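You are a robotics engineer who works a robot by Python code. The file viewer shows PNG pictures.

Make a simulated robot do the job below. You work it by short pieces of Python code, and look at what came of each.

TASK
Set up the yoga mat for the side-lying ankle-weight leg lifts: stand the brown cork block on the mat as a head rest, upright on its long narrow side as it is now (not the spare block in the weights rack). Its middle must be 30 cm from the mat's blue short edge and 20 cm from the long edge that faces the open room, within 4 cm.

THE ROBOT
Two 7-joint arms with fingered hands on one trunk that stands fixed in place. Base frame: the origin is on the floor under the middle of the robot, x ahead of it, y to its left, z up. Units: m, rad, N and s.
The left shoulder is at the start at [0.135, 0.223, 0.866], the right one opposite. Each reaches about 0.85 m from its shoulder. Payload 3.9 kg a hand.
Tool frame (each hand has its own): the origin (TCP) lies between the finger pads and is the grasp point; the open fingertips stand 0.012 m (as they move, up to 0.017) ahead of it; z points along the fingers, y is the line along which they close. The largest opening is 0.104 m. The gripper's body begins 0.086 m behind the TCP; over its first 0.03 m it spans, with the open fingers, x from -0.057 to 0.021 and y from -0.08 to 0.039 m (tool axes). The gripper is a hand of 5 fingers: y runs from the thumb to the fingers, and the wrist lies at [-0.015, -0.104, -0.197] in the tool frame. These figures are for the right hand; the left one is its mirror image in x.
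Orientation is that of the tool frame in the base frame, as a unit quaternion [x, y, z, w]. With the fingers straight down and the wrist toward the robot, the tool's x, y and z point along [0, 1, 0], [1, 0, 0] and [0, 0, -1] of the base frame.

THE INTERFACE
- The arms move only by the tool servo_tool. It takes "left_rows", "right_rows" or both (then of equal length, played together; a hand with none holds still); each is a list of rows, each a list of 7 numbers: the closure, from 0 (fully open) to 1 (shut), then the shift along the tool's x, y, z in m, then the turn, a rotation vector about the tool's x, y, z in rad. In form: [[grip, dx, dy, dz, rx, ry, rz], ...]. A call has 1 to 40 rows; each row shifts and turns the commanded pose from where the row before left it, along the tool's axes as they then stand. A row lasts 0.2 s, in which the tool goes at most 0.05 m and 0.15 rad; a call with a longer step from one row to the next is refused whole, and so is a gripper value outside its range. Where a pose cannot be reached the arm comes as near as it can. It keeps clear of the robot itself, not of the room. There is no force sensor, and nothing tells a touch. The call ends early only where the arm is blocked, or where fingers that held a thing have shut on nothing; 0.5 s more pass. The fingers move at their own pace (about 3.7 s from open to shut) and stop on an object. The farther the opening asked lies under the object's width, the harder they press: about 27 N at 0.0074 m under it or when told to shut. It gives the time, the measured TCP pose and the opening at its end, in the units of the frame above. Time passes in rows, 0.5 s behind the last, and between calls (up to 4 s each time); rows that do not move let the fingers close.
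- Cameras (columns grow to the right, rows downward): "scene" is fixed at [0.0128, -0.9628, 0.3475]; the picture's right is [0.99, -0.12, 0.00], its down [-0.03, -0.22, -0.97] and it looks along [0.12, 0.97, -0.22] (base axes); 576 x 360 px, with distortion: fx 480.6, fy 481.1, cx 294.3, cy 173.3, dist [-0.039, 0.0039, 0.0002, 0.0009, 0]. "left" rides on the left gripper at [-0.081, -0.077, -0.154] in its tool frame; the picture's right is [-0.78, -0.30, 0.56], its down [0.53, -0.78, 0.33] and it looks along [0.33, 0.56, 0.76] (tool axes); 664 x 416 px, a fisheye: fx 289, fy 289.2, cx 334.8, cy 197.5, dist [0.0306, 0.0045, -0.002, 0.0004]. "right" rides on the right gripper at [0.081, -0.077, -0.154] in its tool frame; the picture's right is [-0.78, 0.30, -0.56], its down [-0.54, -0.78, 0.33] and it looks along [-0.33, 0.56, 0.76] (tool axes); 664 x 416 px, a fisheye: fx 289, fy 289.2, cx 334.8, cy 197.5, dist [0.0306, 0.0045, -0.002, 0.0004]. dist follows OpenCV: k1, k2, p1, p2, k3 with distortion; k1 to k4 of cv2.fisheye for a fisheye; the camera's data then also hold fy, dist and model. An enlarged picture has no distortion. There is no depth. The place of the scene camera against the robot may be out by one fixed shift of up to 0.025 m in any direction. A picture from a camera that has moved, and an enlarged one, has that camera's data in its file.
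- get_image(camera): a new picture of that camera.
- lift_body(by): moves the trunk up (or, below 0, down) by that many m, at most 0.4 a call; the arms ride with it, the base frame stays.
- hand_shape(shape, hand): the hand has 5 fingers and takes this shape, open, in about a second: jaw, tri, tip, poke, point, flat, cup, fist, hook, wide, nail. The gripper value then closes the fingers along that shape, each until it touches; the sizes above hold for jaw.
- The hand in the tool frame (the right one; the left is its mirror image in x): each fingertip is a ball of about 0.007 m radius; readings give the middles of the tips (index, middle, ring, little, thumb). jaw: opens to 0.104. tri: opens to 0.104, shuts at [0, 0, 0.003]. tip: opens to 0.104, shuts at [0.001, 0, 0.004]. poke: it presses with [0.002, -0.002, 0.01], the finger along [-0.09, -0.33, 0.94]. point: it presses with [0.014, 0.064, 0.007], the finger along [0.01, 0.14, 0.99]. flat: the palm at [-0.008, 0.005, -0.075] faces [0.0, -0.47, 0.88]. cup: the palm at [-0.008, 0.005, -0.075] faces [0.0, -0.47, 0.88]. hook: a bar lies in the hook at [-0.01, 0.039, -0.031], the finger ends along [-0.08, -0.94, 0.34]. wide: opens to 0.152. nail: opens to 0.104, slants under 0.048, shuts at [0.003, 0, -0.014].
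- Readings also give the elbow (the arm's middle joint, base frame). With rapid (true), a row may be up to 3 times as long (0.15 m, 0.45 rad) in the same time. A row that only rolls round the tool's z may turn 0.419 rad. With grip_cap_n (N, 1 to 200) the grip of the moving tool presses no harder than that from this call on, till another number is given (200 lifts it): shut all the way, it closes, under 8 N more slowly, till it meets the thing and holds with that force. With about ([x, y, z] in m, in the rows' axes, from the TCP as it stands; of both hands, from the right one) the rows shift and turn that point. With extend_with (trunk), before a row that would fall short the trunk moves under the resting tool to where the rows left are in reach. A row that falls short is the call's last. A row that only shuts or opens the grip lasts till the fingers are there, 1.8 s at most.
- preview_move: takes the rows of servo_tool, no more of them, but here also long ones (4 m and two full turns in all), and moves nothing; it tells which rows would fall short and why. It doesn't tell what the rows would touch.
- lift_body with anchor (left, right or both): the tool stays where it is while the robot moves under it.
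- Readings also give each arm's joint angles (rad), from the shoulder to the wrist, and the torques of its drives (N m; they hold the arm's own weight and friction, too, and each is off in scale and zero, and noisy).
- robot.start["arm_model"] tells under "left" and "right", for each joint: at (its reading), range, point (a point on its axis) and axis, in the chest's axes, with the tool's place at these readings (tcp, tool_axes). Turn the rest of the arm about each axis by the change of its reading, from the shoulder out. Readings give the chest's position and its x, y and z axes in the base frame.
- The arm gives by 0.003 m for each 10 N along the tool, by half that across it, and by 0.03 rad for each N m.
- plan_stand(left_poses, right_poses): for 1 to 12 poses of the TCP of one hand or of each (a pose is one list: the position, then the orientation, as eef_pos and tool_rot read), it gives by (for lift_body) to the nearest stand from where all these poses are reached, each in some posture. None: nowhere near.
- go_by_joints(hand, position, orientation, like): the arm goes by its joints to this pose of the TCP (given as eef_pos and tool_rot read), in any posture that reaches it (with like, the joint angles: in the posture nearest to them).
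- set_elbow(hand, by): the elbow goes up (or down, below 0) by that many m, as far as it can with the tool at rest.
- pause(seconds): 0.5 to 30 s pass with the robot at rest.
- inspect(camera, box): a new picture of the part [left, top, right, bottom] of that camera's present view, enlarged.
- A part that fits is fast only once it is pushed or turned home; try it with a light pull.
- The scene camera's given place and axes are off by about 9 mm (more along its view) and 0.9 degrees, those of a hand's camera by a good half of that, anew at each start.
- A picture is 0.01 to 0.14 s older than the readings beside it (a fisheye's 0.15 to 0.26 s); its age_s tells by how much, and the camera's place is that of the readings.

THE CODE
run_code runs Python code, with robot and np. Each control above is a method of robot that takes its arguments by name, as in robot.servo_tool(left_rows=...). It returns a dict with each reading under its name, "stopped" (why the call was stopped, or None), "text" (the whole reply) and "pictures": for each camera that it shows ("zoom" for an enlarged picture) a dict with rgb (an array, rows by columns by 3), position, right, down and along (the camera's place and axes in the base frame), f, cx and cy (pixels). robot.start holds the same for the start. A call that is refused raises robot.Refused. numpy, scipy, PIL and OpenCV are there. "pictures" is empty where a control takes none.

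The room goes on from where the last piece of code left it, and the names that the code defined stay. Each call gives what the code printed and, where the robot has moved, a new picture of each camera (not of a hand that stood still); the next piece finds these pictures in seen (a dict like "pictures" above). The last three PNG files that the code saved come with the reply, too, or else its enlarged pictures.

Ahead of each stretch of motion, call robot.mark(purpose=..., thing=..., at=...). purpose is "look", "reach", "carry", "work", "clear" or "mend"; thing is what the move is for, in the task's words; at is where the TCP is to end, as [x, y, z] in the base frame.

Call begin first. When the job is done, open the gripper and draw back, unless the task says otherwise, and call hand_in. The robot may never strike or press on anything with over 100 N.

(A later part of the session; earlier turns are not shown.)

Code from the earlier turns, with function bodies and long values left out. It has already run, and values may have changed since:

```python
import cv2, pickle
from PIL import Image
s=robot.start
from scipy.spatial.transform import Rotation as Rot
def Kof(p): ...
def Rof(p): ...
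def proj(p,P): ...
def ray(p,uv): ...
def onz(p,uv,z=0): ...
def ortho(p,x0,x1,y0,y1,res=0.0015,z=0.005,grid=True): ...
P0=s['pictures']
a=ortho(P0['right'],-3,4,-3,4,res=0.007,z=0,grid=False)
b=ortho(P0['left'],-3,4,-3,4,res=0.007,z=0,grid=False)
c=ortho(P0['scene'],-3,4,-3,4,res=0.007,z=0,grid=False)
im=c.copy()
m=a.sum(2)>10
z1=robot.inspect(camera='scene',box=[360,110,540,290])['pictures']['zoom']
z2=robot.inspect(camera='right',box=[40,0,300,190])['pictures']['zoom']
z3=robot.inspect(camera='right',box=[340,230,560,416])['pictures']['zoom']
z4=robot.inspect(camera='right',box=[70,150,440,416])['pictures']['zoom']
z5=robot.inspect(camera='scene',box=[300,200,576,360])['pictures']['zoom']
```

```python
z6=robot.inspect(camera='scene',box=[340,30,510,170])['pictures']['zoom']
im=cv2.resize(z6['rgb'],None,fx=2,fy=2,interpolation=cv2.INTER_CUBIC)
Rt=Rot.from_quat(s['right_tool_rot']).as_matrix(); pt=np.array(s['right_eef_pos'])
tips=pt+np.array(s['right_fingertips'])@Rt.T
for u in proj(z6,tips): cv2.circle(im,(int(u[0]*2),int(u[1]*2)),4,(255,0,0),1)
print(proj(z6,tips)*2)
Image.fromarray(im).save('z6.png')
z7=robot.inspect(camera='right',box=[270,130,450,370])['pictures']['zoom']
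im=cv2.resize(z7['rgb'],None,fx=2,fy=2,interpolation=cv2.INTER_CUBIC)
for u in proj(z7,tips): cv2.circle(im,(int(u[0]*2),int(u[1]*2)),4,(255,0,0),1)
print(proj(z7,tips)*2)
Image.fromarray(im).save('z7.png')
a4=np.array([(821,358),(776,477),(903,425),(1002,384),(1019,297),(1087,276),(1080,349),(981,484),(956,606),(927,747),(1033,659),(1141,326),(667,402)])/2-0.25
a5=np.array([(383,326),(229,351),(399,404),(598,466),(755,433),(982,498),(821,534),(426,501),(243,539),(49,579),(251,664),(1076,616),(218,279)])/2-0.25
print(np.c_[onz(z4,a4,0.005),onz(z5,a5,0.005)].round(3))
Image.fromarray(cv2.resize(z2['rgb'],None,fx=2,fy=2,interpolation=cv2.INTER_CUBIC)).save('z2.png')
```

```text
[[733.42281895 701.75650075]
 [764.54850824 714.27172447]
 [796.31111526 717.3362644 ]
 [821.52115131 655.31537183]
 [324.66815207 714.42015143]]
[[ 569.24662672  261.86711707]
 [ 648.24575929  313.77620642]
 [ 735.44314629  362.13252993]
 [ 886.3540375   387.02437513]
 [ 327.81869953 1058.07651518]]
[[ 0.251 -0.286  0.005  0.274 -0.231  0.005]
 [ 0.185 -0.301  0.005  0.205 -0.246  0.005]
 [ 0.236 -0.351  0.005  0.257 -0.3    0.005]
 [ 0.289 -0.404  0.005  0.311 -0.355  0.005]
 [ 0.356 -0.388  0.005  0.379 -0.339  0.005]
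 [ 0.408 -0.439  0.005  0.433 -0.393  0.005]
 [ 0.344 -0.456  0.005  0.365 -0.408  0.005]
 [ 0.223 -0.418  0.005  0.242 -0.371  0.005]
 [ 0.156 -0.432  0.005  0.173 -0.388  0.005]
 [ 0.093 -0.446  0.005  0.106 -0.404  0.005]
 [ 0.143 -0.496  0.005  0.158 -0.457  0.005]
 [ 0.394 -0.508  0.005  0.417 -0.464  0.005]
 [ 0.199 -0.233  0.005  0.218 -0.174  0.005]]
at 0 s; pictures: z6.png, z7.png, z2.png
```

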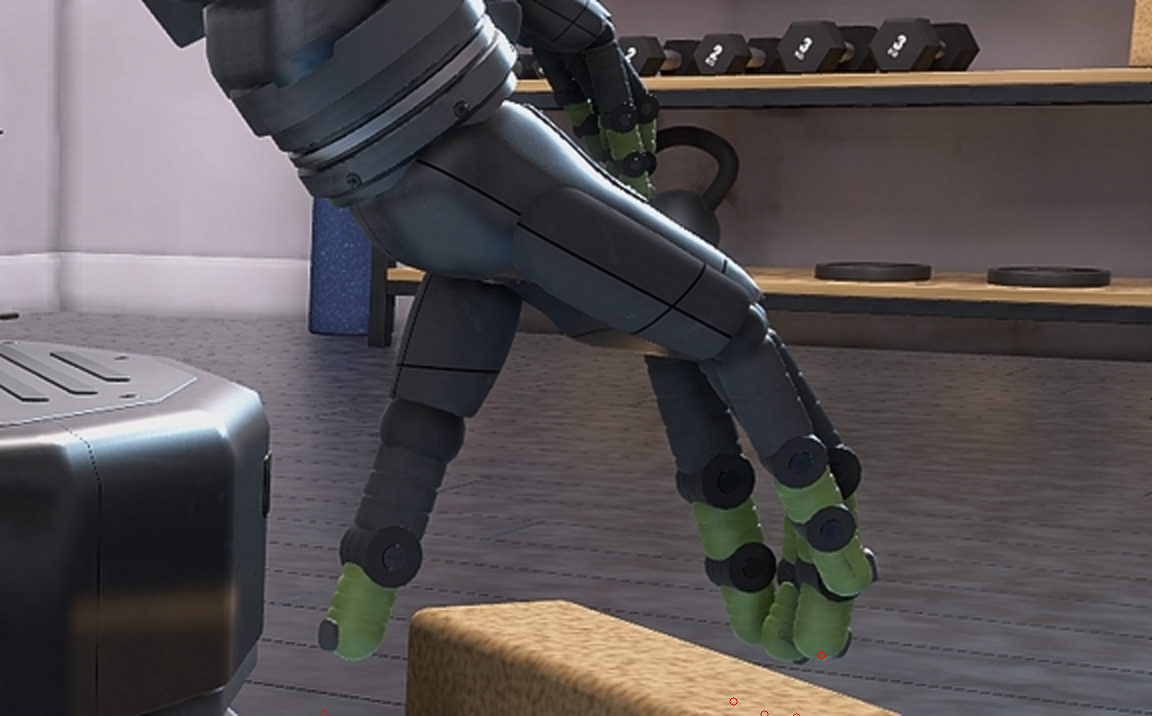

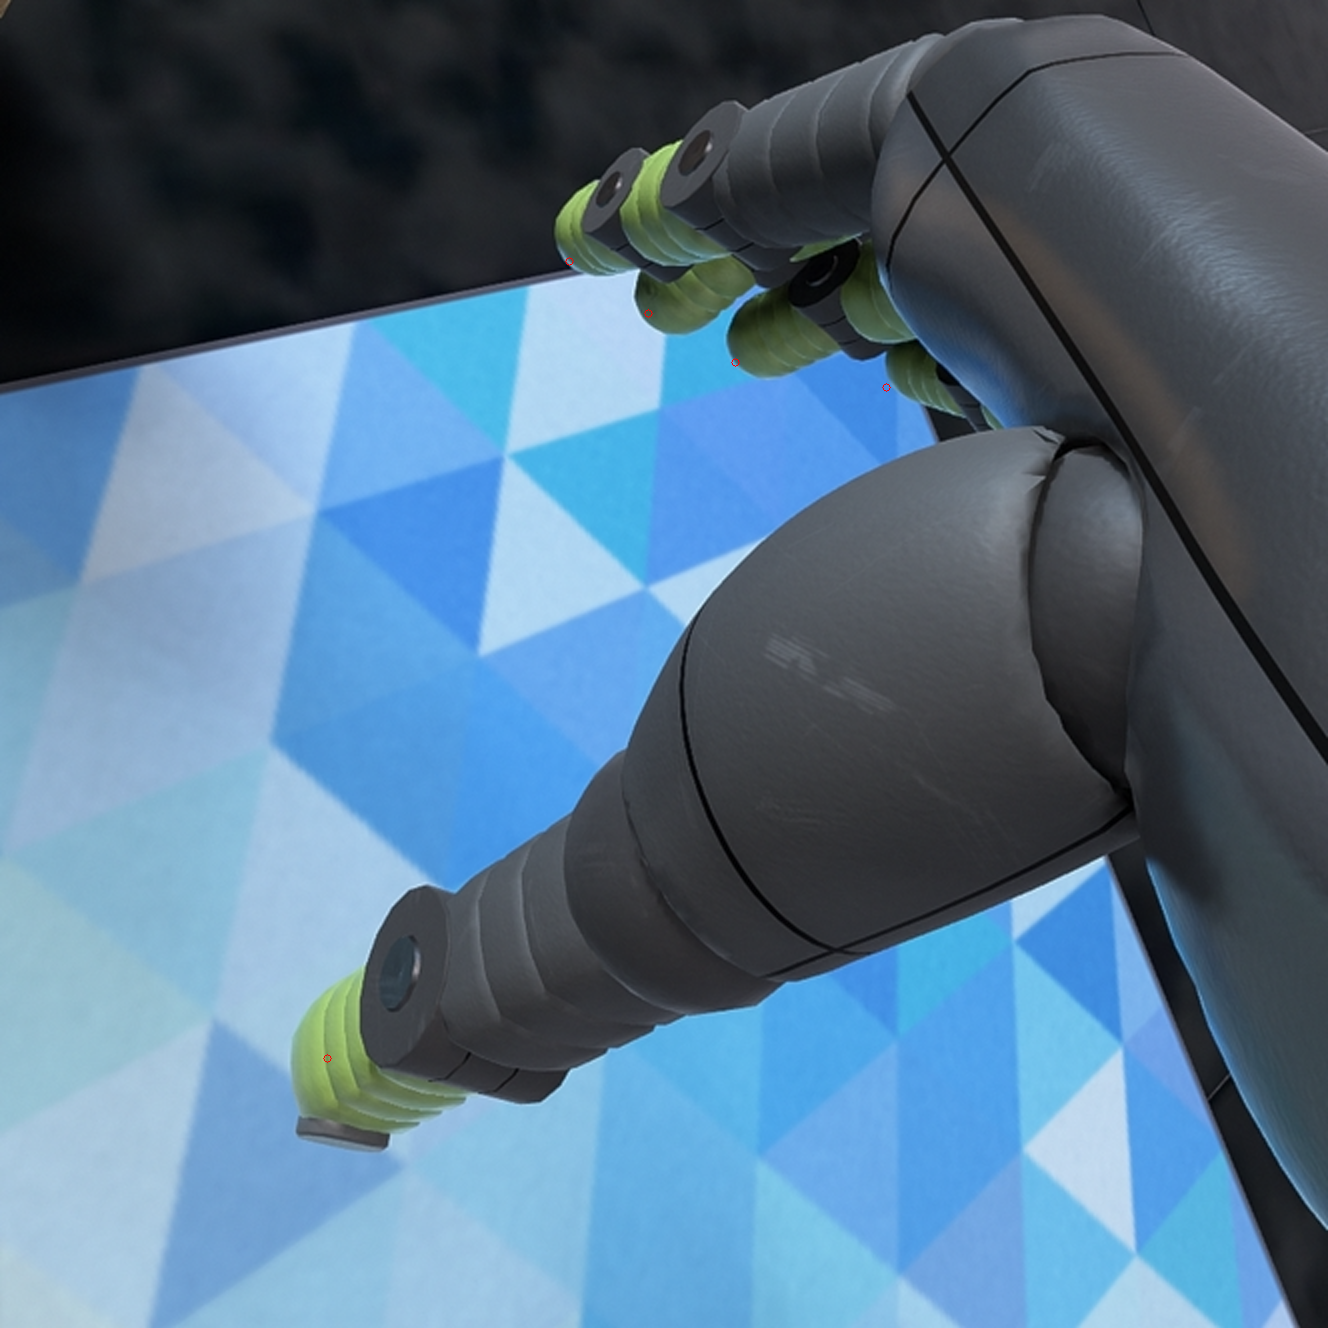

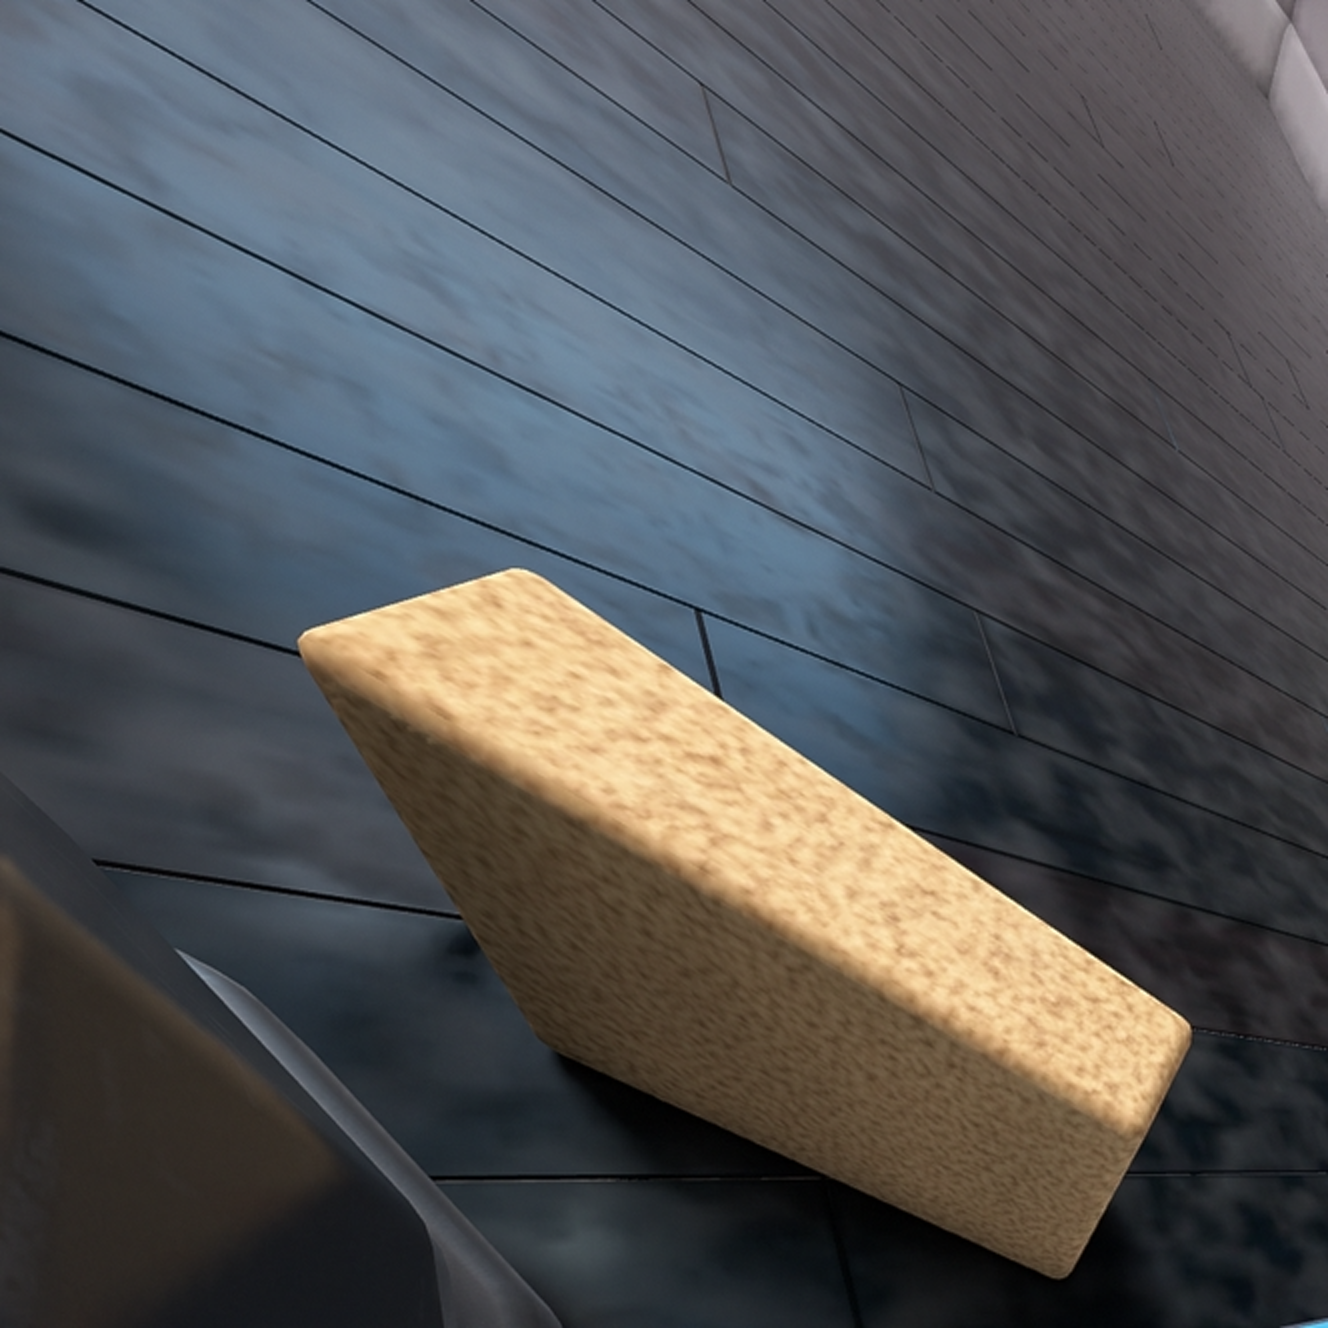

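```python
from scipy.optimize import least_squares
def blockmask(rgb,thr=14):
    f=cv2.GaussianBlur(rgb.astype(np.float32),(0,0),0.8)
    m=((f[...,0]-f[...,2]>thr)&(f[...,1]-f[...,2]>thr*0.5)&(f[...,0]>f[...,1]+2)).astype(np.uint8)
    m=cv2.morphologyEx(m,cv2.MORPH_OPEN,np.ones((3,3),np.uint8))
    n,l,st,_=cv2.connectedComponentsWithStats(m)
    k=1+np.argmax(st[1:,4]); return (l==k).astype(np.uint8)
def refine_edge(rgb,a,b,n=15,w=4,chan=lambda f:f[...,0]-f[...,2],lo=0.1,hi=0.9):
    from scipy.ndimage import map_coordinates,gaussian_filter
    f=gaussian_filter(chan(rgb.astype(float)),0.7)
    a=np.array(a,float);b=np.array(b,float);d=(b-a)/np.linalg.norm(b-a);nn=np.array([-d[1],d[0]])
    out=[];ts=np.arange(-w,w+0.01,0.1)
    for t in np.linspace(lo,hi,n):
        c=a+(b-a)*t; v=0
        for o in (-2,-1,0,1,2):
            q=c+d*o+ts[:,None]*nn; v=v+map_coordinates(f,[q[:,1],q[:,0]],order=3,mode='nearest')
        g=np.abs(np.gradient(v)); out.append(c+nn*ts[np.argmax(g)])
    return np.array(out)
poly2=np.array([(292,638),(523,562),(1198,1022),(1067,1283),(542,1043)])/2
poly1=np.array([(174,78),(234,73),(370,119),(354,283),(282,292),(168,212)],float)
red=lambda f:f[...,0]*1.5-f[...,2]
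e2=np.vstack([refine_edge(z2['rgb'],poly2[i],poly2[(i+1)%5],n=8,chan=red,lo=.15,hi=.85) for i in range(5)])
e1=np.vstack([refine_edge(z1['rgb'],poly1[i],poly1[(i+1)%6],n=8,w=3,chan=red,lo=.2,hi=.8) for i in range(6)])
def corr(p,x):
    # x: rotvec(3) and shift(3) in camera axes
    R=Rof(p); q=dict(p); q['position']=np.array(p['position'])+x[3:6]@R
    R2=Rot.from_rotvec(x[:3]).as_matrix().T@R
    q['right'],q['down'],q['along']=R2; return q
def raybox(p,uv,c,Rb,dims,r):
    d=ray(p,uv)@Rb; o=(np.array(p['position'])-c)@Rb; h=np.array(dims)/2-r
    lo=np.zeros(len(d)); hi=np.full(len(d),2.)
    def sd(t):
        q=np.abs(o+d*t[:,None])-h
        return np.linalg.norm(np.maximum(q,0),axis=1)+np.minimum(q.max(1),0)-r
    for _ in range(50):
        m1=lo+(hi-lo)/3;m2=hi-(hi-lo)/3;k=sd(m1)<sd(m2);hi=np.where(k,m2,hi);lo=np.where(k,lo,m1)
    return sd(lo)
tip6=np.array([(752,622),(787,638),(821,634),(847,573),(357,634)])/2
tip7=np.array([(593,238),(674,298),(766,340),(921,368),(343,1066)])/2
def res(x):
    xs,xr,b=x[:6],x[6:12],x[12:]
    r=[xs[:3]/0.012,xs[3:]/0.015,xr[:3]/0.006,xr[3:]/0.004]
    A=onz(corr(z4,xr),a4,0.005); r.append((proj(corr(z5,xs),A)-a5).ravel()/1.0)
    r.append((proj(corr(z6,xs),tips)-tip6).ravel()/3)
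    r.append((proj(corr(z7,xr),tips)-tip7).ravel()/4)
    Rb=Rot.from_euler('z',b[2]).as_matrix(); c=np.array([b[0],b[1],b[5]/2])
    r.append(raybox(corr(z2,xr),e2,c,Rb,b[3:6],b[6])/0.0008)
    r.append(raybox(corr(z1,xs),e1,c,Rb,b[3:6],b[6])/0.0008)
    return np.concatenate(r)
x0=np.r_[np.zeros(12),0.39,-0.13,0.15,0.075,0.23,0.15,0.008]
f=least_squares(res,x0,loss='soft_l1',x_scale=0.01,diff_step=None)
sig=np.sqrt(np.diag(np.linalg.inv(f.jac.T@f.jac)))
print(f.cost); print(np.c_[f.x,sig].round(4)); print(res(f.x).round(1))
XS,XR,B=f.x[:6],f.x[6:12],f.x[12:]
blue=lambda f:f[...,2]
eL=refine_edge(z4['rgb'],(490/2,339/2),(1105/2,212/2),chan=blue)
eS=refine_edge(z3['rgb'],(447/2,352/2),(690/2,960/2),chan=blue)
eS=np.vstack([eS,[[307/2,12/2]]])
eF=refine_edge(z4['rgb'],(1326/2,1050/2),(1220/2,1326/2),chan=blue,n=4)
eF2=refine_edge(z3['rgb'],(690/2,1165/2),(627/2,1326/2),chan=blue,n=4)
def line(P):
    c=P.mean(0); u=np.linalg.svd(P-c)[2]; return c,u[0],np.abs((P-c)@u[1]).max()
for xr in (np.zeros(6),XR):
    L=line(onz(corr(z4,xr),eL,0.005)[:,:2]); S=line(onz(corr(z3,xr),eS,0.005)[:,:2]); F=line(np.vstack([onz(corr(z4,xr),eF,0.005),onz(corr(z3,xr),eF2,0.005)])[:,:2])
    nL=np.array([-L[1][1],L[1][0]]); nL*=np.sign(nL@[-1,-1]); nS=np.array([-S[1][1],S[1][0]]); nS*=np.sign(nS@[-1,1])
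    T=np.linalg.solve([nL,nS],[nL@L[0]+0.2,nS@S[0]+0.3])
    print(L,S,F,'width',nL@(F[0]-L[0]),'perp',nL@nS,'target',T)
```

```text
28.488385621534682
[[-0.0152  0.0026]
 [ 0.0008  0.006 ]
 [ 0.0037  0.0025]
 [-0.0096  0.0043]
 [ 0.0106  0.002 ]
 [-0.0088  0.0024]
 [-0.0181  0.0051]
 [-0.0056  0.0032]
 [-0.005   0.0048]
 [-0.0023  0.0009]
 [-0.0005  0.0013]
 [ 0.0073  0.0012]
 [ 0.3795  0.0016]
 [-0.1321  0.0016]
 [ 0.1419  0.0078]
 [ 0.08    0.0015]
 [ 0.2291  0.0016]
 [ 0.1535  0.001 ]
 [ 0.0141  0.0021]]
[-1.3  0.1  0.3 -0.6  0.7 -0.6 -3.  -0.9 -0.8 -0.6 -0.1  1.8 -0.9  0.
 -0.5  0.4 -0.4  0.6 -1.1  0.4  1.  -0.2 -2.6 -1.6  3.4  0.9 -0.2  0.1
 -1.3  0.1  1.2 -0.5  0.4 -0.9  0.8  0.2  1.3 -0.2  0.5  0.3 -0.1 -0.5
 -0.5  0.5 -0.5  0.2 -0.8  0.4  0.2 -0.1  0.2 -0.8 -0.2  0.2  0.1  0.1
  0.3 -0.3  0.1  0.1  0.1  0.1  0.1  0.1  0.1  0.1 -0.  -0.   0.   0.
  0.1  0.1  0.1  0.2 -0.2 -0.1  0.2  0.1  0.1 -0.1 -0.   0.  -0.1  0.1
  0.2  0.3  0.2  0.2  0.3  0.2  0.1 -0.   0.  -0.1 -0.3 -0.1 -0.3 -1.
 -0.1 -0.3 -0.1  0.1 -0.3 -0.1  0.  -0.2 -0.2 -0.1 -0.  -0.1 -0.   0.
  0.2 -0.   0.3  0.3 -1.1 -1.5 -1.6  0.5  0.6  0.9  0.1  0.  -0.1 -0.
  0.3 -0.   0.1  0.2  0.   0.1 -0.2 -0.3  0.1 -0.3 -0.1 -2.5  0.3  0.7
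 -1.5  0.6 -1.4  2.5  2.8 -1.2]
(array([ 0.30038268, -0.25775435]), array([ 0.71692098, -0.69715444]), np.float64(0.00036845030679820325)) (array([ 0.31114051, -0.8433956 ]), array([-0.71618767, -0.69790775]), np.float64(0.0009413583764034293)) (array([ 0.02227844, -0.83949743]), array([ 0.70519105, -0.70901734]), np.float64(6.17514535349392e-05)) width 0.6109454291330527 perp -0.026900485334182177 target [ 0.24813005 -0.48591316]
(array([ 0.29455763, -0.26015095]), array([ 0.71200774, -0.70217162]), np.float64(0.0003570623683700937)) (array([ 0.30304123, -0.83529235]), array([-0.70389998, -0.7102991 ]), np.float64(0.0009132988432837191)) (array([ 0.01723126, -0.83806244]), array([ 0.71291865, -0.70124674]), np.float64(6.311778617645277e-05)) width 0.6062081542032475 perp -0.0024303677103539667 target [ 0.23271626 -0.48005973]
at 0 s; pictures: none, as the robot has not moved
```

```python
R0=np.array([[0,1,0],[1,0,0],[0,0,-1.]]).T
def Ryaw(a): return Rot.from_euler('z',a).as_matrix()@R0
def pose(r): return np.array(r['right_eef_pos']),Rot.from_quat(r['right_tool_rot']).as_matrix()
def rows_of(p,R,poses,g):
    out=[]
    for i,(q,Q) in enumerate(poses):
        gi=g[i] if hasattr(g,'__len__') else g
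        out.append([float(gi)]+list(map(float,R.T@(q-p)))+list(map(float,Rot.from_matrix(R.T@Q).as_rotvec()))); p,R=q,Q
    return out
def ease(n): 
    t=np.arange(1,n+1)/n; return 3*t**2-2*t**3
def seg(p,R,q,Q,n):
    rv=Rot.from_matrix(R.T@Q).as_rotvec()
    return [(p+(q-p)*u,R@Rot.from_rotvec(rv*u).as_matrix()) for u in ease(n)]
p,R=pose(s); Rg=Ryaw(B[2])
G=np.array([B[0],B[1],0.129])+0.005*Rg[:,0]; H=G.copy(); H[2]=0.195
Tg=np.array([0.235,-0.476,0.133])
path=seg(p,R,H,Rg,9)+seg(H,Rg,G,Rg,4)+seg(G,Rg,G+[0,0,.05],Rg,3)+seg(G+[0,0,.05],Rg,Tg+[0,0,.05],Rg,13)+seg(Tg+[0,0,.05],Rg,Tg,Rg,4)
print(robot.preview_move(right_rows=rows_of(p,R,path,0))['text'])
q=list(Rot.from_matrix(Rg).as_quat())
print(robot.plan_stand(right_poses=[list(G)+q,list(Tg)+q])['text'])
```

```text
every row is in reach
right fingertips at the last pose, as now bent (base frame): [[0.291, -0.462, 0.131], [0.295, -0.479, 0.13], [0.297, -0.495, 0.134], [0.297, -0.51, 0.153], [0.176, -0.484, 0.132]]
by: None
at 0 s; pictures: scene
```

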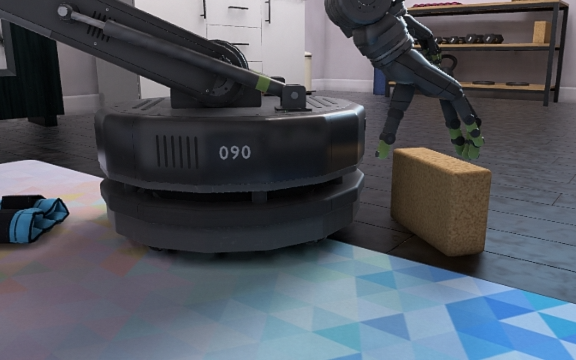

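```python
for nm,P in (('G',G),('T',Tg),('H',H)):
    print(nm,robot.plan_stand(right_poses=[list(map(float,P))+q])['text'])
for d in ([0,0,-0.015],[0,-0.02,-0.01],[0,0,-0.03],[0,0,-0.05]):
    T2=Tg+d
    path=seg(p,R,H,Rg,9)+seg(H,Rg,G,Rg,4)+seg(G,Rg,G+[0,0,.05],Rg,3)+seg(G+[0,0,.05],Rg,Tg+[0,0,.05],Rg,13)+seg(Tg+[0,0,.05],Rg,T2,Rg,4)
    print(d,robot.preview_move(right_rows=rows_of(p,R,path,0))['text'])
```

```text
G by: 0.0
T by: None
H by: 0.0
[0, 0, -0.015] every row is in reach
right fingertips at the last pose, as now bent (base frame): [[0.291, -0.462, 0.116], [0.295, -0.479, 0.115], [0.297, -0.495, 0.119], [0.297, -0.511, 0.138], [0.176, -0.484, 0.117]]
[0, -0.02, -0.01] every row is in reach
right fingertips at the last pose, as now bent (base frame): [[0.291, -0.482, 0.121], [0.295, -0.499, 0.12], [0.297, -0.515, 0.124], [0.297, -0.53, 0.143], [0.176, -0.504, 0.122]]
[0, 0, -0.03] every row is in reach
right fingertips at the last pose, as now bent (base frame): [[0.291, -0.462, 0.101], [0.295, -0.479, 0.1], [0.297, -0.495, 0.104], [0.297, -0.511, 0.123], [0.176, -0.484, 0.102]]
[0, 0, -0.05] right hand would fall short: row 32, 33 (row 32: the arm is stretched; short by 0.004 m and 0.0 rad; no clear posture reaches the last pose from here; with extend_with the robot looks for a place from which the rows are in reach)
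right fingertips at the last pose, as now bent (base frame): [[0.291, -0.462, 0.081], [0.295, -0.479, 0.08], [0.297, -0.495, 0.084], [0.297, -0.511, 0.103], [0.176, -0.484, 0.082]]
at 0 s; pictures: scene
```

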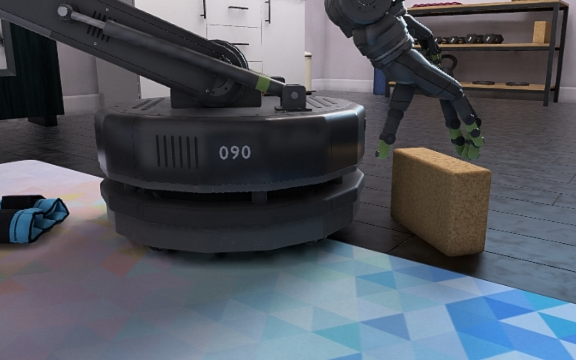

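```python
robot.mark(purpose='reach',thing='brown cork block',at=[float(v) for v in G])
r1=robot.servo_tool(right_rows=rows_of(p,R,seg(p,R,H,Rg,9),0))
print(r1['text'])
h_r=robot.get_image(camera='right')['pictures']['right']
h_z=robot.inspect(camera='right',box=[140,80,500,400])['pictures']['zoom']
h_s=robot.inspect(camera='scene',box=[370,90,510,200])['pictures']['zoom']
def up(z,n,k=2): Image.fromarray(cv2.resize(z['rgb'],None,fx=k,fy=k,interpolation=cv2.INTER_CUBIC)).save(n+'.png')
def drawbox(z,c,Rb,dims,n,k=2,pts=None):
    im=cv2.resize(z['rgb'],None,fx=k,fy=k,interpolation=cv2.INTER_CUBIC)
    S=np.array([[a,b,d] for a in(-1,1) for b in(-1,1) for d in(-1,1)])
    V=c+(S*np.array(dims)/2)@Rb.T
    for i in range(8):
        for j in range(i):
            if np.abs(S[i]-S[j]).sum()==2:
                u=(proj(z,np.linspace(V[i],V[j],20))+0.5)*k-0.5
                cv2.polylines(im,[u.round().astype(np.int32)],False,(255,0,0),1)
    if pts is not None:
        for u in (proj(z,pts)+0.5)*k: cv2.circle(im,(int(u[0]),int(u[1])),4,(255,0,255),1)
    Image.fromarray(im).save(n+'.png')
def tipsof(r):
    p,R=pose(r); return p+np.array(r['right_fingertips'])@R.T
cB=np.array([B[0],B[1],B[5]/2]); RB=Rot.from_euler('z',B[2]).as_matrix()
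drawbox(corr(h_z,XR),cB,RB,B[3:6],'hz',pts=tipsof(r1)); drawbox(corr(h_s,XS),cB,RB,B[3:6],'hs',pts=tipsof(r1))
```

```text
time_s: 2.3
left_eef_pos: [0.5018, 0.3172, 0.313]
left_tool_rot: [0.707, 0.707, -0.001, -0.001]
left_finger_gap: 0.1036
left_shape: jaw
left_fingertips: [[-0.0064, 0.0577, 0.0029], [0.0116, 0.0582, 0.0037], [0.0281, 0.0594, 0.0004], [0.0427, 0.0566, -0.0193], [0.0007, -0.0596, 0.0023]]
left_joint angles: [0.321, 0.623, -0.298, 1.669, 0.278, -0.74, 0.454]
left_joint torques: [7.18, 7.95, 5.64, 5.96, -0.37, 0.82, -0.05]
left_elbow: [0.1157, 0.4113, 0.5977]
right_eef_pos: [0.3788, -0.1264, 0.1948]
right_tool_rot: [0.655, 0.756, 0.0, 0.001]
right_finger_gap: 0.1035
right_shape: jaw
right_fingertips: [[0.0056, 0.0582, 0.0034], [-0.0109, 0.0591, 0.0033], [-0.0278, 0.0593, 0.0004], [-0.0431, 0.0566, -0.0191], [0.0001, -0.0587, 0.0027]]
right_joint angles: [0.065, -0.045, -0.155, 1.45, -0.183, -0.417, 0.094]
right_joint torques: [-0.29, -1.63, -0.81, 5.93, -0.07, 0.65, 0.0]
right_elbow: [0.0276, -0.2052, 0.558]
right joints allow a turn about the tool's z of: [0.0, -1.047]
trunk travel left (down, up): [-0.028, 0.363]
chest position: [0.1015, 0.0017, 0.8823]
chest axes: [[0.894, -0.0005, -0.4481], [0.0, 1.0, -0.0011], [0.4481, 0.001, 0.894]]
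at 2 s; pictures: scene, right, hz.png, hs.png
```

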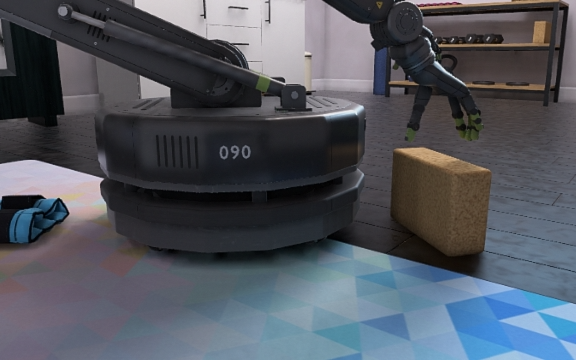

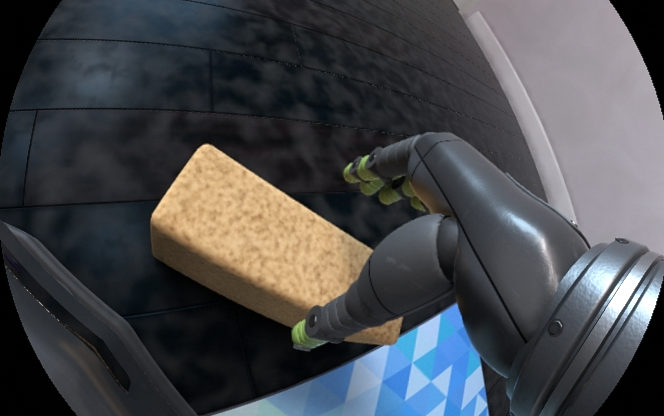

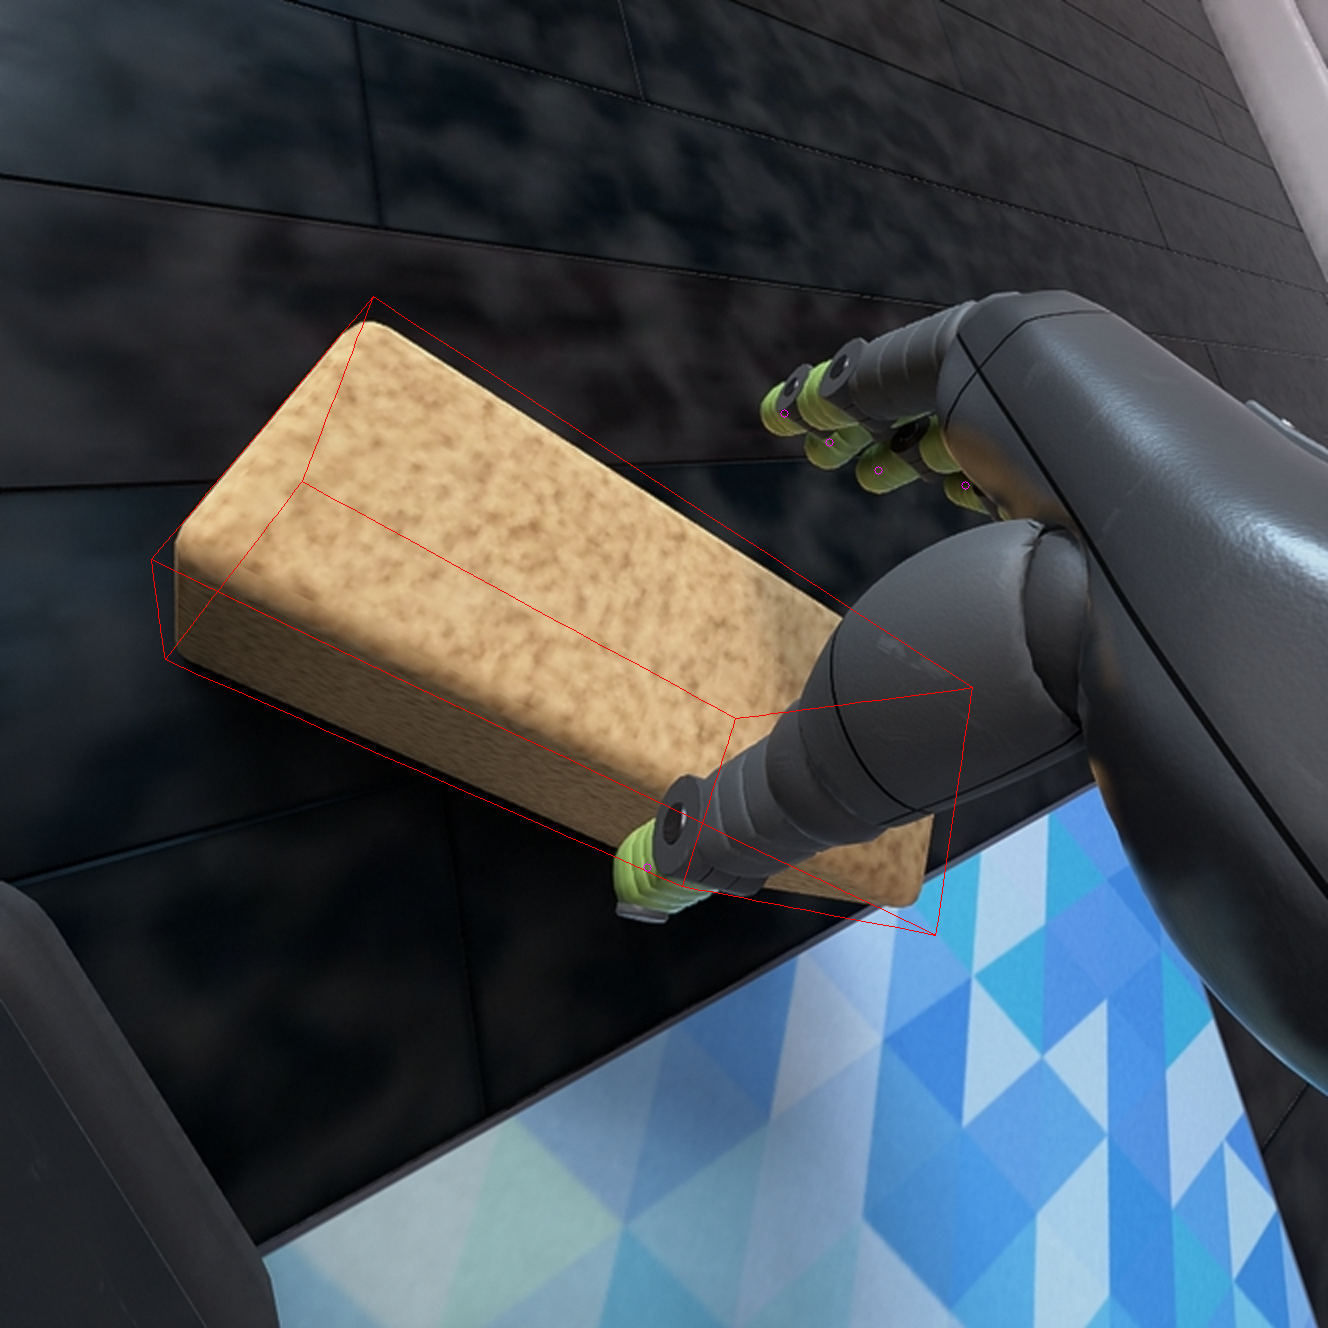

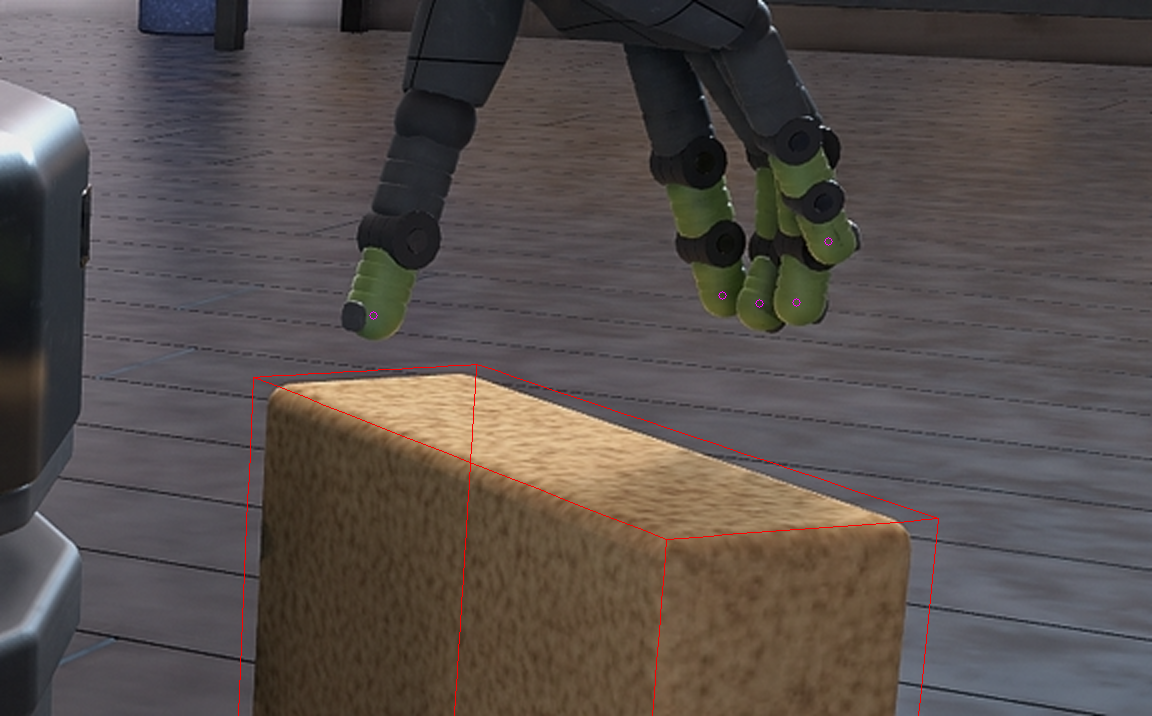

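```python
segs3=[((185,525),(345,333)),((390,328),(835,615)),((176,550),(176,640)),((190,658),(612,848)),((775,889),(870,903)),((932,825),(921,885))]
e3=np.vstack([refine_edge(h_z['rgb'],np.array(a)/2,np.array(b)/2,n=8,w=3,chan=red) for a,b in segs3])
ah=np.array([(626,1226),(863,1217),(885,1040),(972,977),(963,1126),(1042,1057)])/2-0.25; ih=[0,3,4,5,6,11]
tiph=np.array([(720,297),(760,308),(801,303),(832,243),(376,317)])/2
def res2(x):
    xs,xr,b=x[:6],x[6:12],x[12:]
    Rb=Rot.from_euler('z',b[2]).as_matrix(); c=np.array([b[0],b[1],b[5]/2])
    A=onz(corr(z4,xr),a4[ih],0.005)
    return np.concatenate([res(x),raybox(corr(h_z,xr),e3,c,Rb,b[3:6],b[6])/0.0008,(proj(corr(h_z,xr),A)-ah).ravel()/1.0,(proj(corr(h_s,xs),tipsof(r1))-tiph).ravel()/3])
f2=least_squares(res2,f.x,loss='soft_l1',x_scale=0.01)
print(f2.cost,f2.x.round(4)); print(res2(f2.x)[-70:].round(1))
XS,XR,B=f2.x[:6],f2.x[6:12],f2.x[12:]
xr=XR
L=line(onz(corr(z4,xr),eL,0.005)[:,:2]); S=line(onz(corr(z3,xr),eS,0.005)[:,:2])
nL=np.array([-L[1][1],L[1][0]]); nL*=np.sign(nL@[-1,-1]); nS=np.array([-S[1][1],S[1][0]]); nS*=np.sign(nS@[-1,1])
T=np.linalg.solve([nL,nS],[nL@L[0]+0.2,nS@S[0]+0.3]); print(T,nL@nS)
print('dark foot',onz(corr(z3,xr),[(990/2,1268/2)],0))
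zz=robot.inspect(camera='right',box=[330,300,560,416])['pictures']['zoom']; up(zz,'zz')
zz=robot.inspect(camera='scene',box=[0,0,200,260])['pictures']['zoom']; up(zz,'zz2')
```

```text
43.77398009374366 [-0.0174 -0.0036  0.0065 -0.008   0.0071 -0.0147 -0.0121 -0.0034 -0.0064
 -0.0032  0.0008  0.0037  0.3792 -0.1294  0.1488  0.0779  0.2302  0.1532
  0.0103]
[-0.1 -0.2 -0.1 -0.1 -0.1 -0.1 -0.1 -0.1  0.3  0.3  0.2  0.2  0.3  0.2
  0.2  0.2  0.6  0.6  0.7  0.7  0.7  0.7  0.8  0.9 -0.1 -0.  -0.1 -0.
 -0.1 -0.  -0.   0.  -0.2 -0.2 -0.2 -0.2 -0.2 -0.1 -0.1 -0.1  0.6  0.6
  0.6  0.6  0.6  0.6  0.6  0.6  0.6  0.1  0.4  2.4 -0.3 -0.   0.1 -0.4
  1.4 -0.5  1.7  0.8  0.7  0.   0.1 -0.4 -0.6  0.3 -0.6  0.3  0.   0.3]
[ 0.23593831 -0.48168332] -0.007927959644524023
dark foot [[ 0.11359656 -1.2361619   0.        ]]
at 2 s; pictures: zz.png, zz2.png
```

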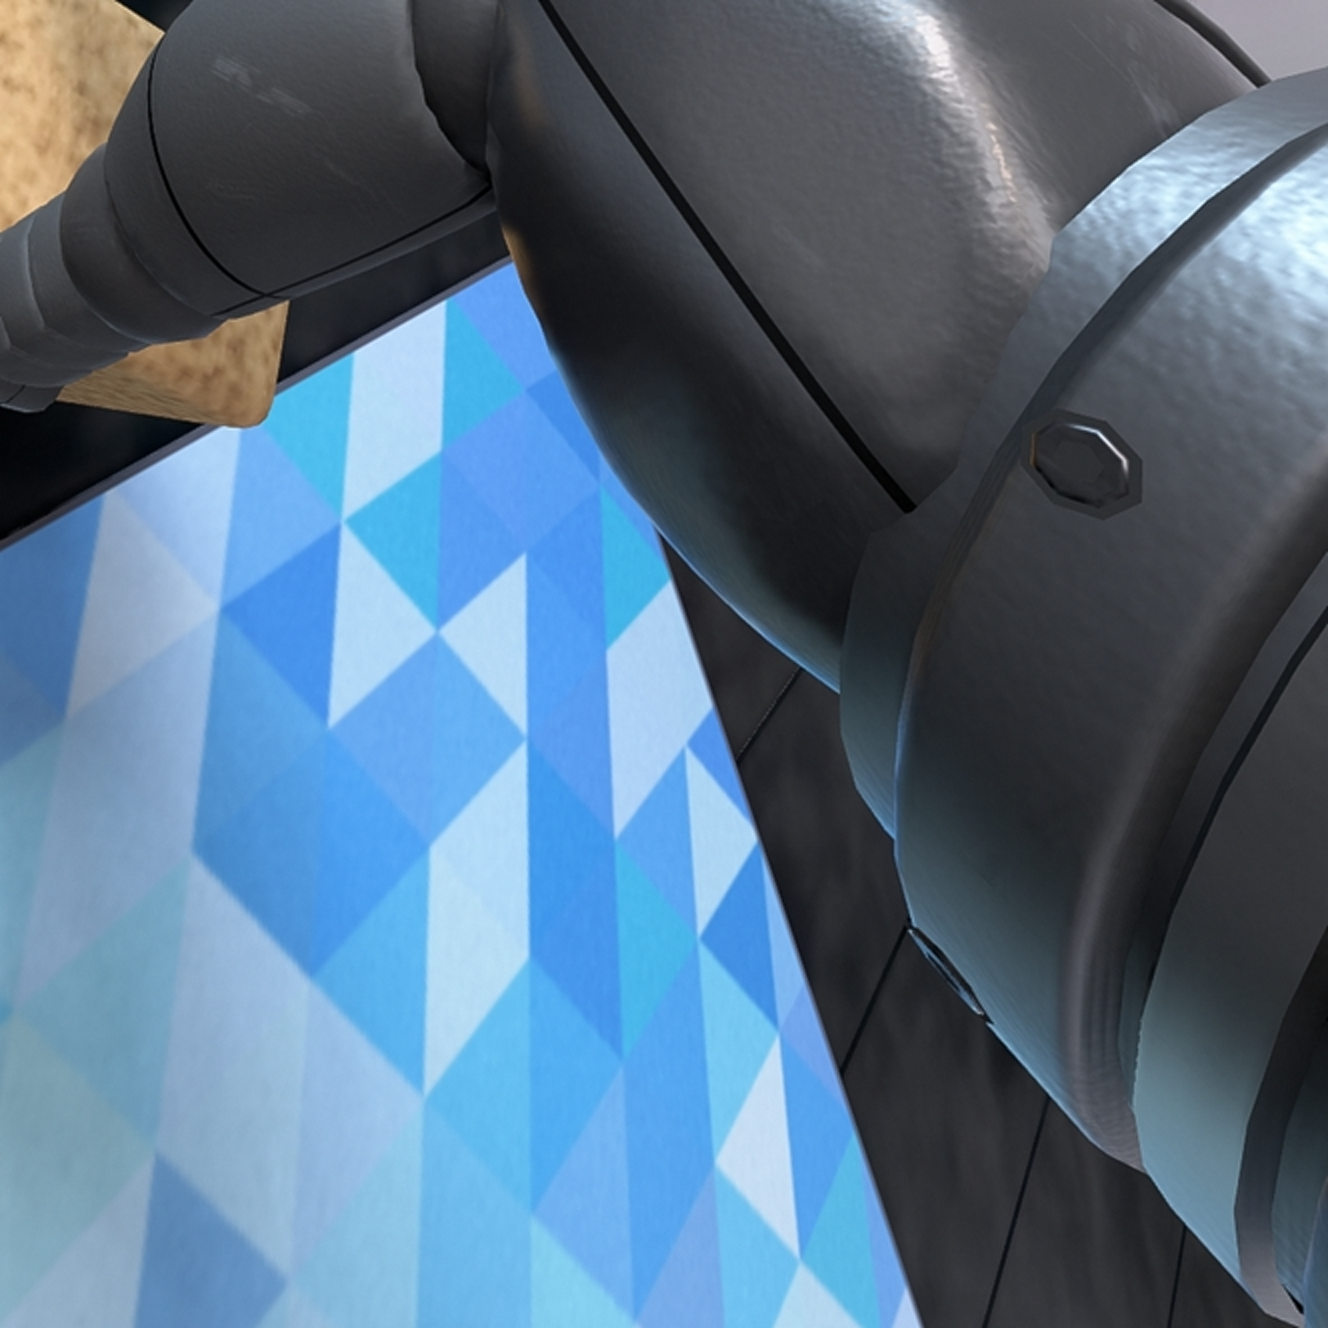

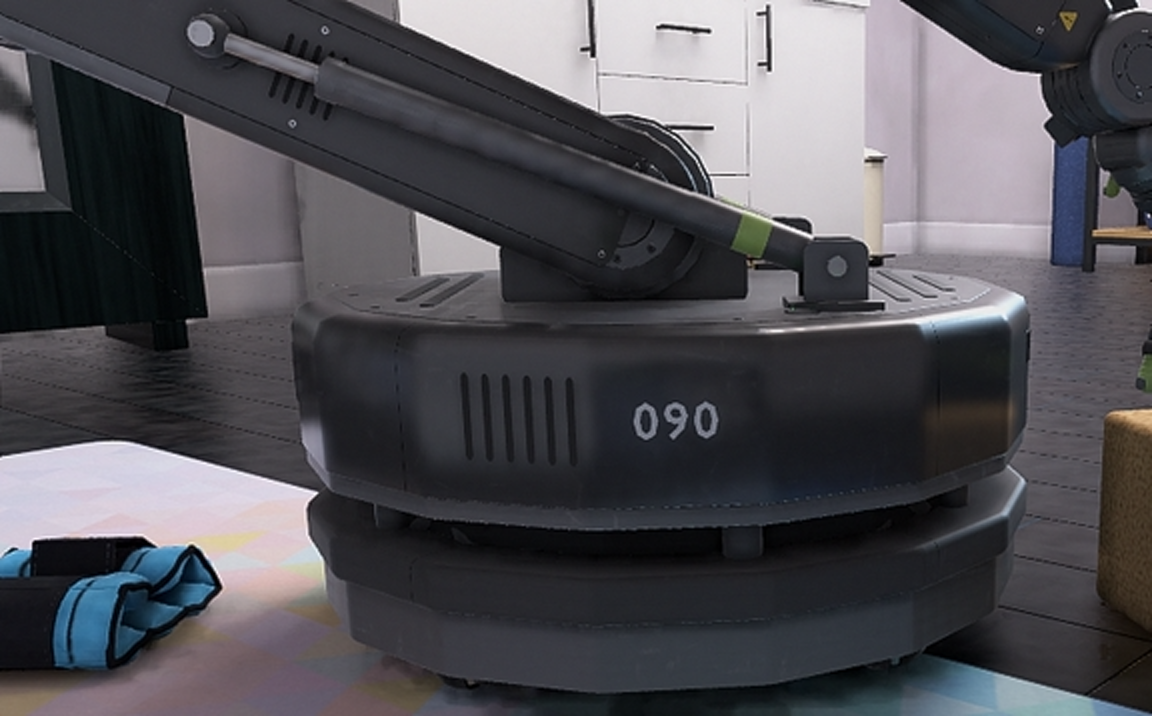

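```python
p,R=pose(r1); Rg=Ryaw(B[2])
cB=np.array([B[0],B[1],B[5]/2]); RB=Rot.from_euler('z',B[2]).as_matrix()
G=np.array([B[0],B[1],0.129])+0.005*Rg[:,0]
robot.mark(purpose='reach',thing='brown cork block',at=[float(v) for v in G])
rows=rows_of(p,R,seg(p,R,G,Rg,5),0)+[[0,0,0,0,0,0,0],[1,0,0,0,0,0,0]]
r2=robot.servo_tool(right_rows=rows)
def show(r): print('\n'.join(l for l in r['text'].split('\n') if not l.startswith('left')), r['stopped'])
show(r2)
g_z=robot.inspect(camera='right',box=[80,40,500,416])['pictures']['zoom']
g_s=robot.inspect(camera='scene',box=[370,100,510,265])['pictures']['zoom']
g_s2=robot.inspect(camera='scene',box=[390,120,500,190])['pictures']['zoom']
drawbox(corr(g_z,XR),cB,RB,B[3:6],'gz',pts=tipsof(r2)); drawbox(corr(g_s,XS),cB,RB,B[3:6],'gs',pts=tipsof(r2)); up(g_s2,'gs2')
```

```text
time_s: 5.6
right_eef_pos: [0.3793, -0.1247, 0.1296]
right_tool_rot: [0.649, 0.76, -0.002, 0.003]
right_finger_gap: 0.0688
right_shape: jaw
right_fingertips: [[0.0057, 0.0424, 0.004], [-0.0116, 0.0417, 0.0047], [-0.028, 0.0425, 0.0], [-0.0428, 0.0439, -0.0129], [-0.0001, -0.0432, 0.0027]]
right_joint angles: [0.208, -0.042, -0.171, 1.082, -0.353, -0.202, 0.29]
right_joint torques: [1.51, -2.09, -0.25, 4.42, 0.23, 0.54, 0.3]
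right_elbow: [0.0718, -0.2061, 0.5433]
right joints allow a turn about the tool's z of: [0.0, -2.094]
trunk travel left (down, up): [-0.028, 0.363]
chest position: [0.1014, 0.0017, 0.8826]
chest axes: [[0.8943, -0.0005, -0.4475], [0.0, 1.0, -0.0011], [0.4475, 0.001, 0.8943]] None
at 6 s; pictures: scene, right, gz.png, gs.png, gs2.png
```

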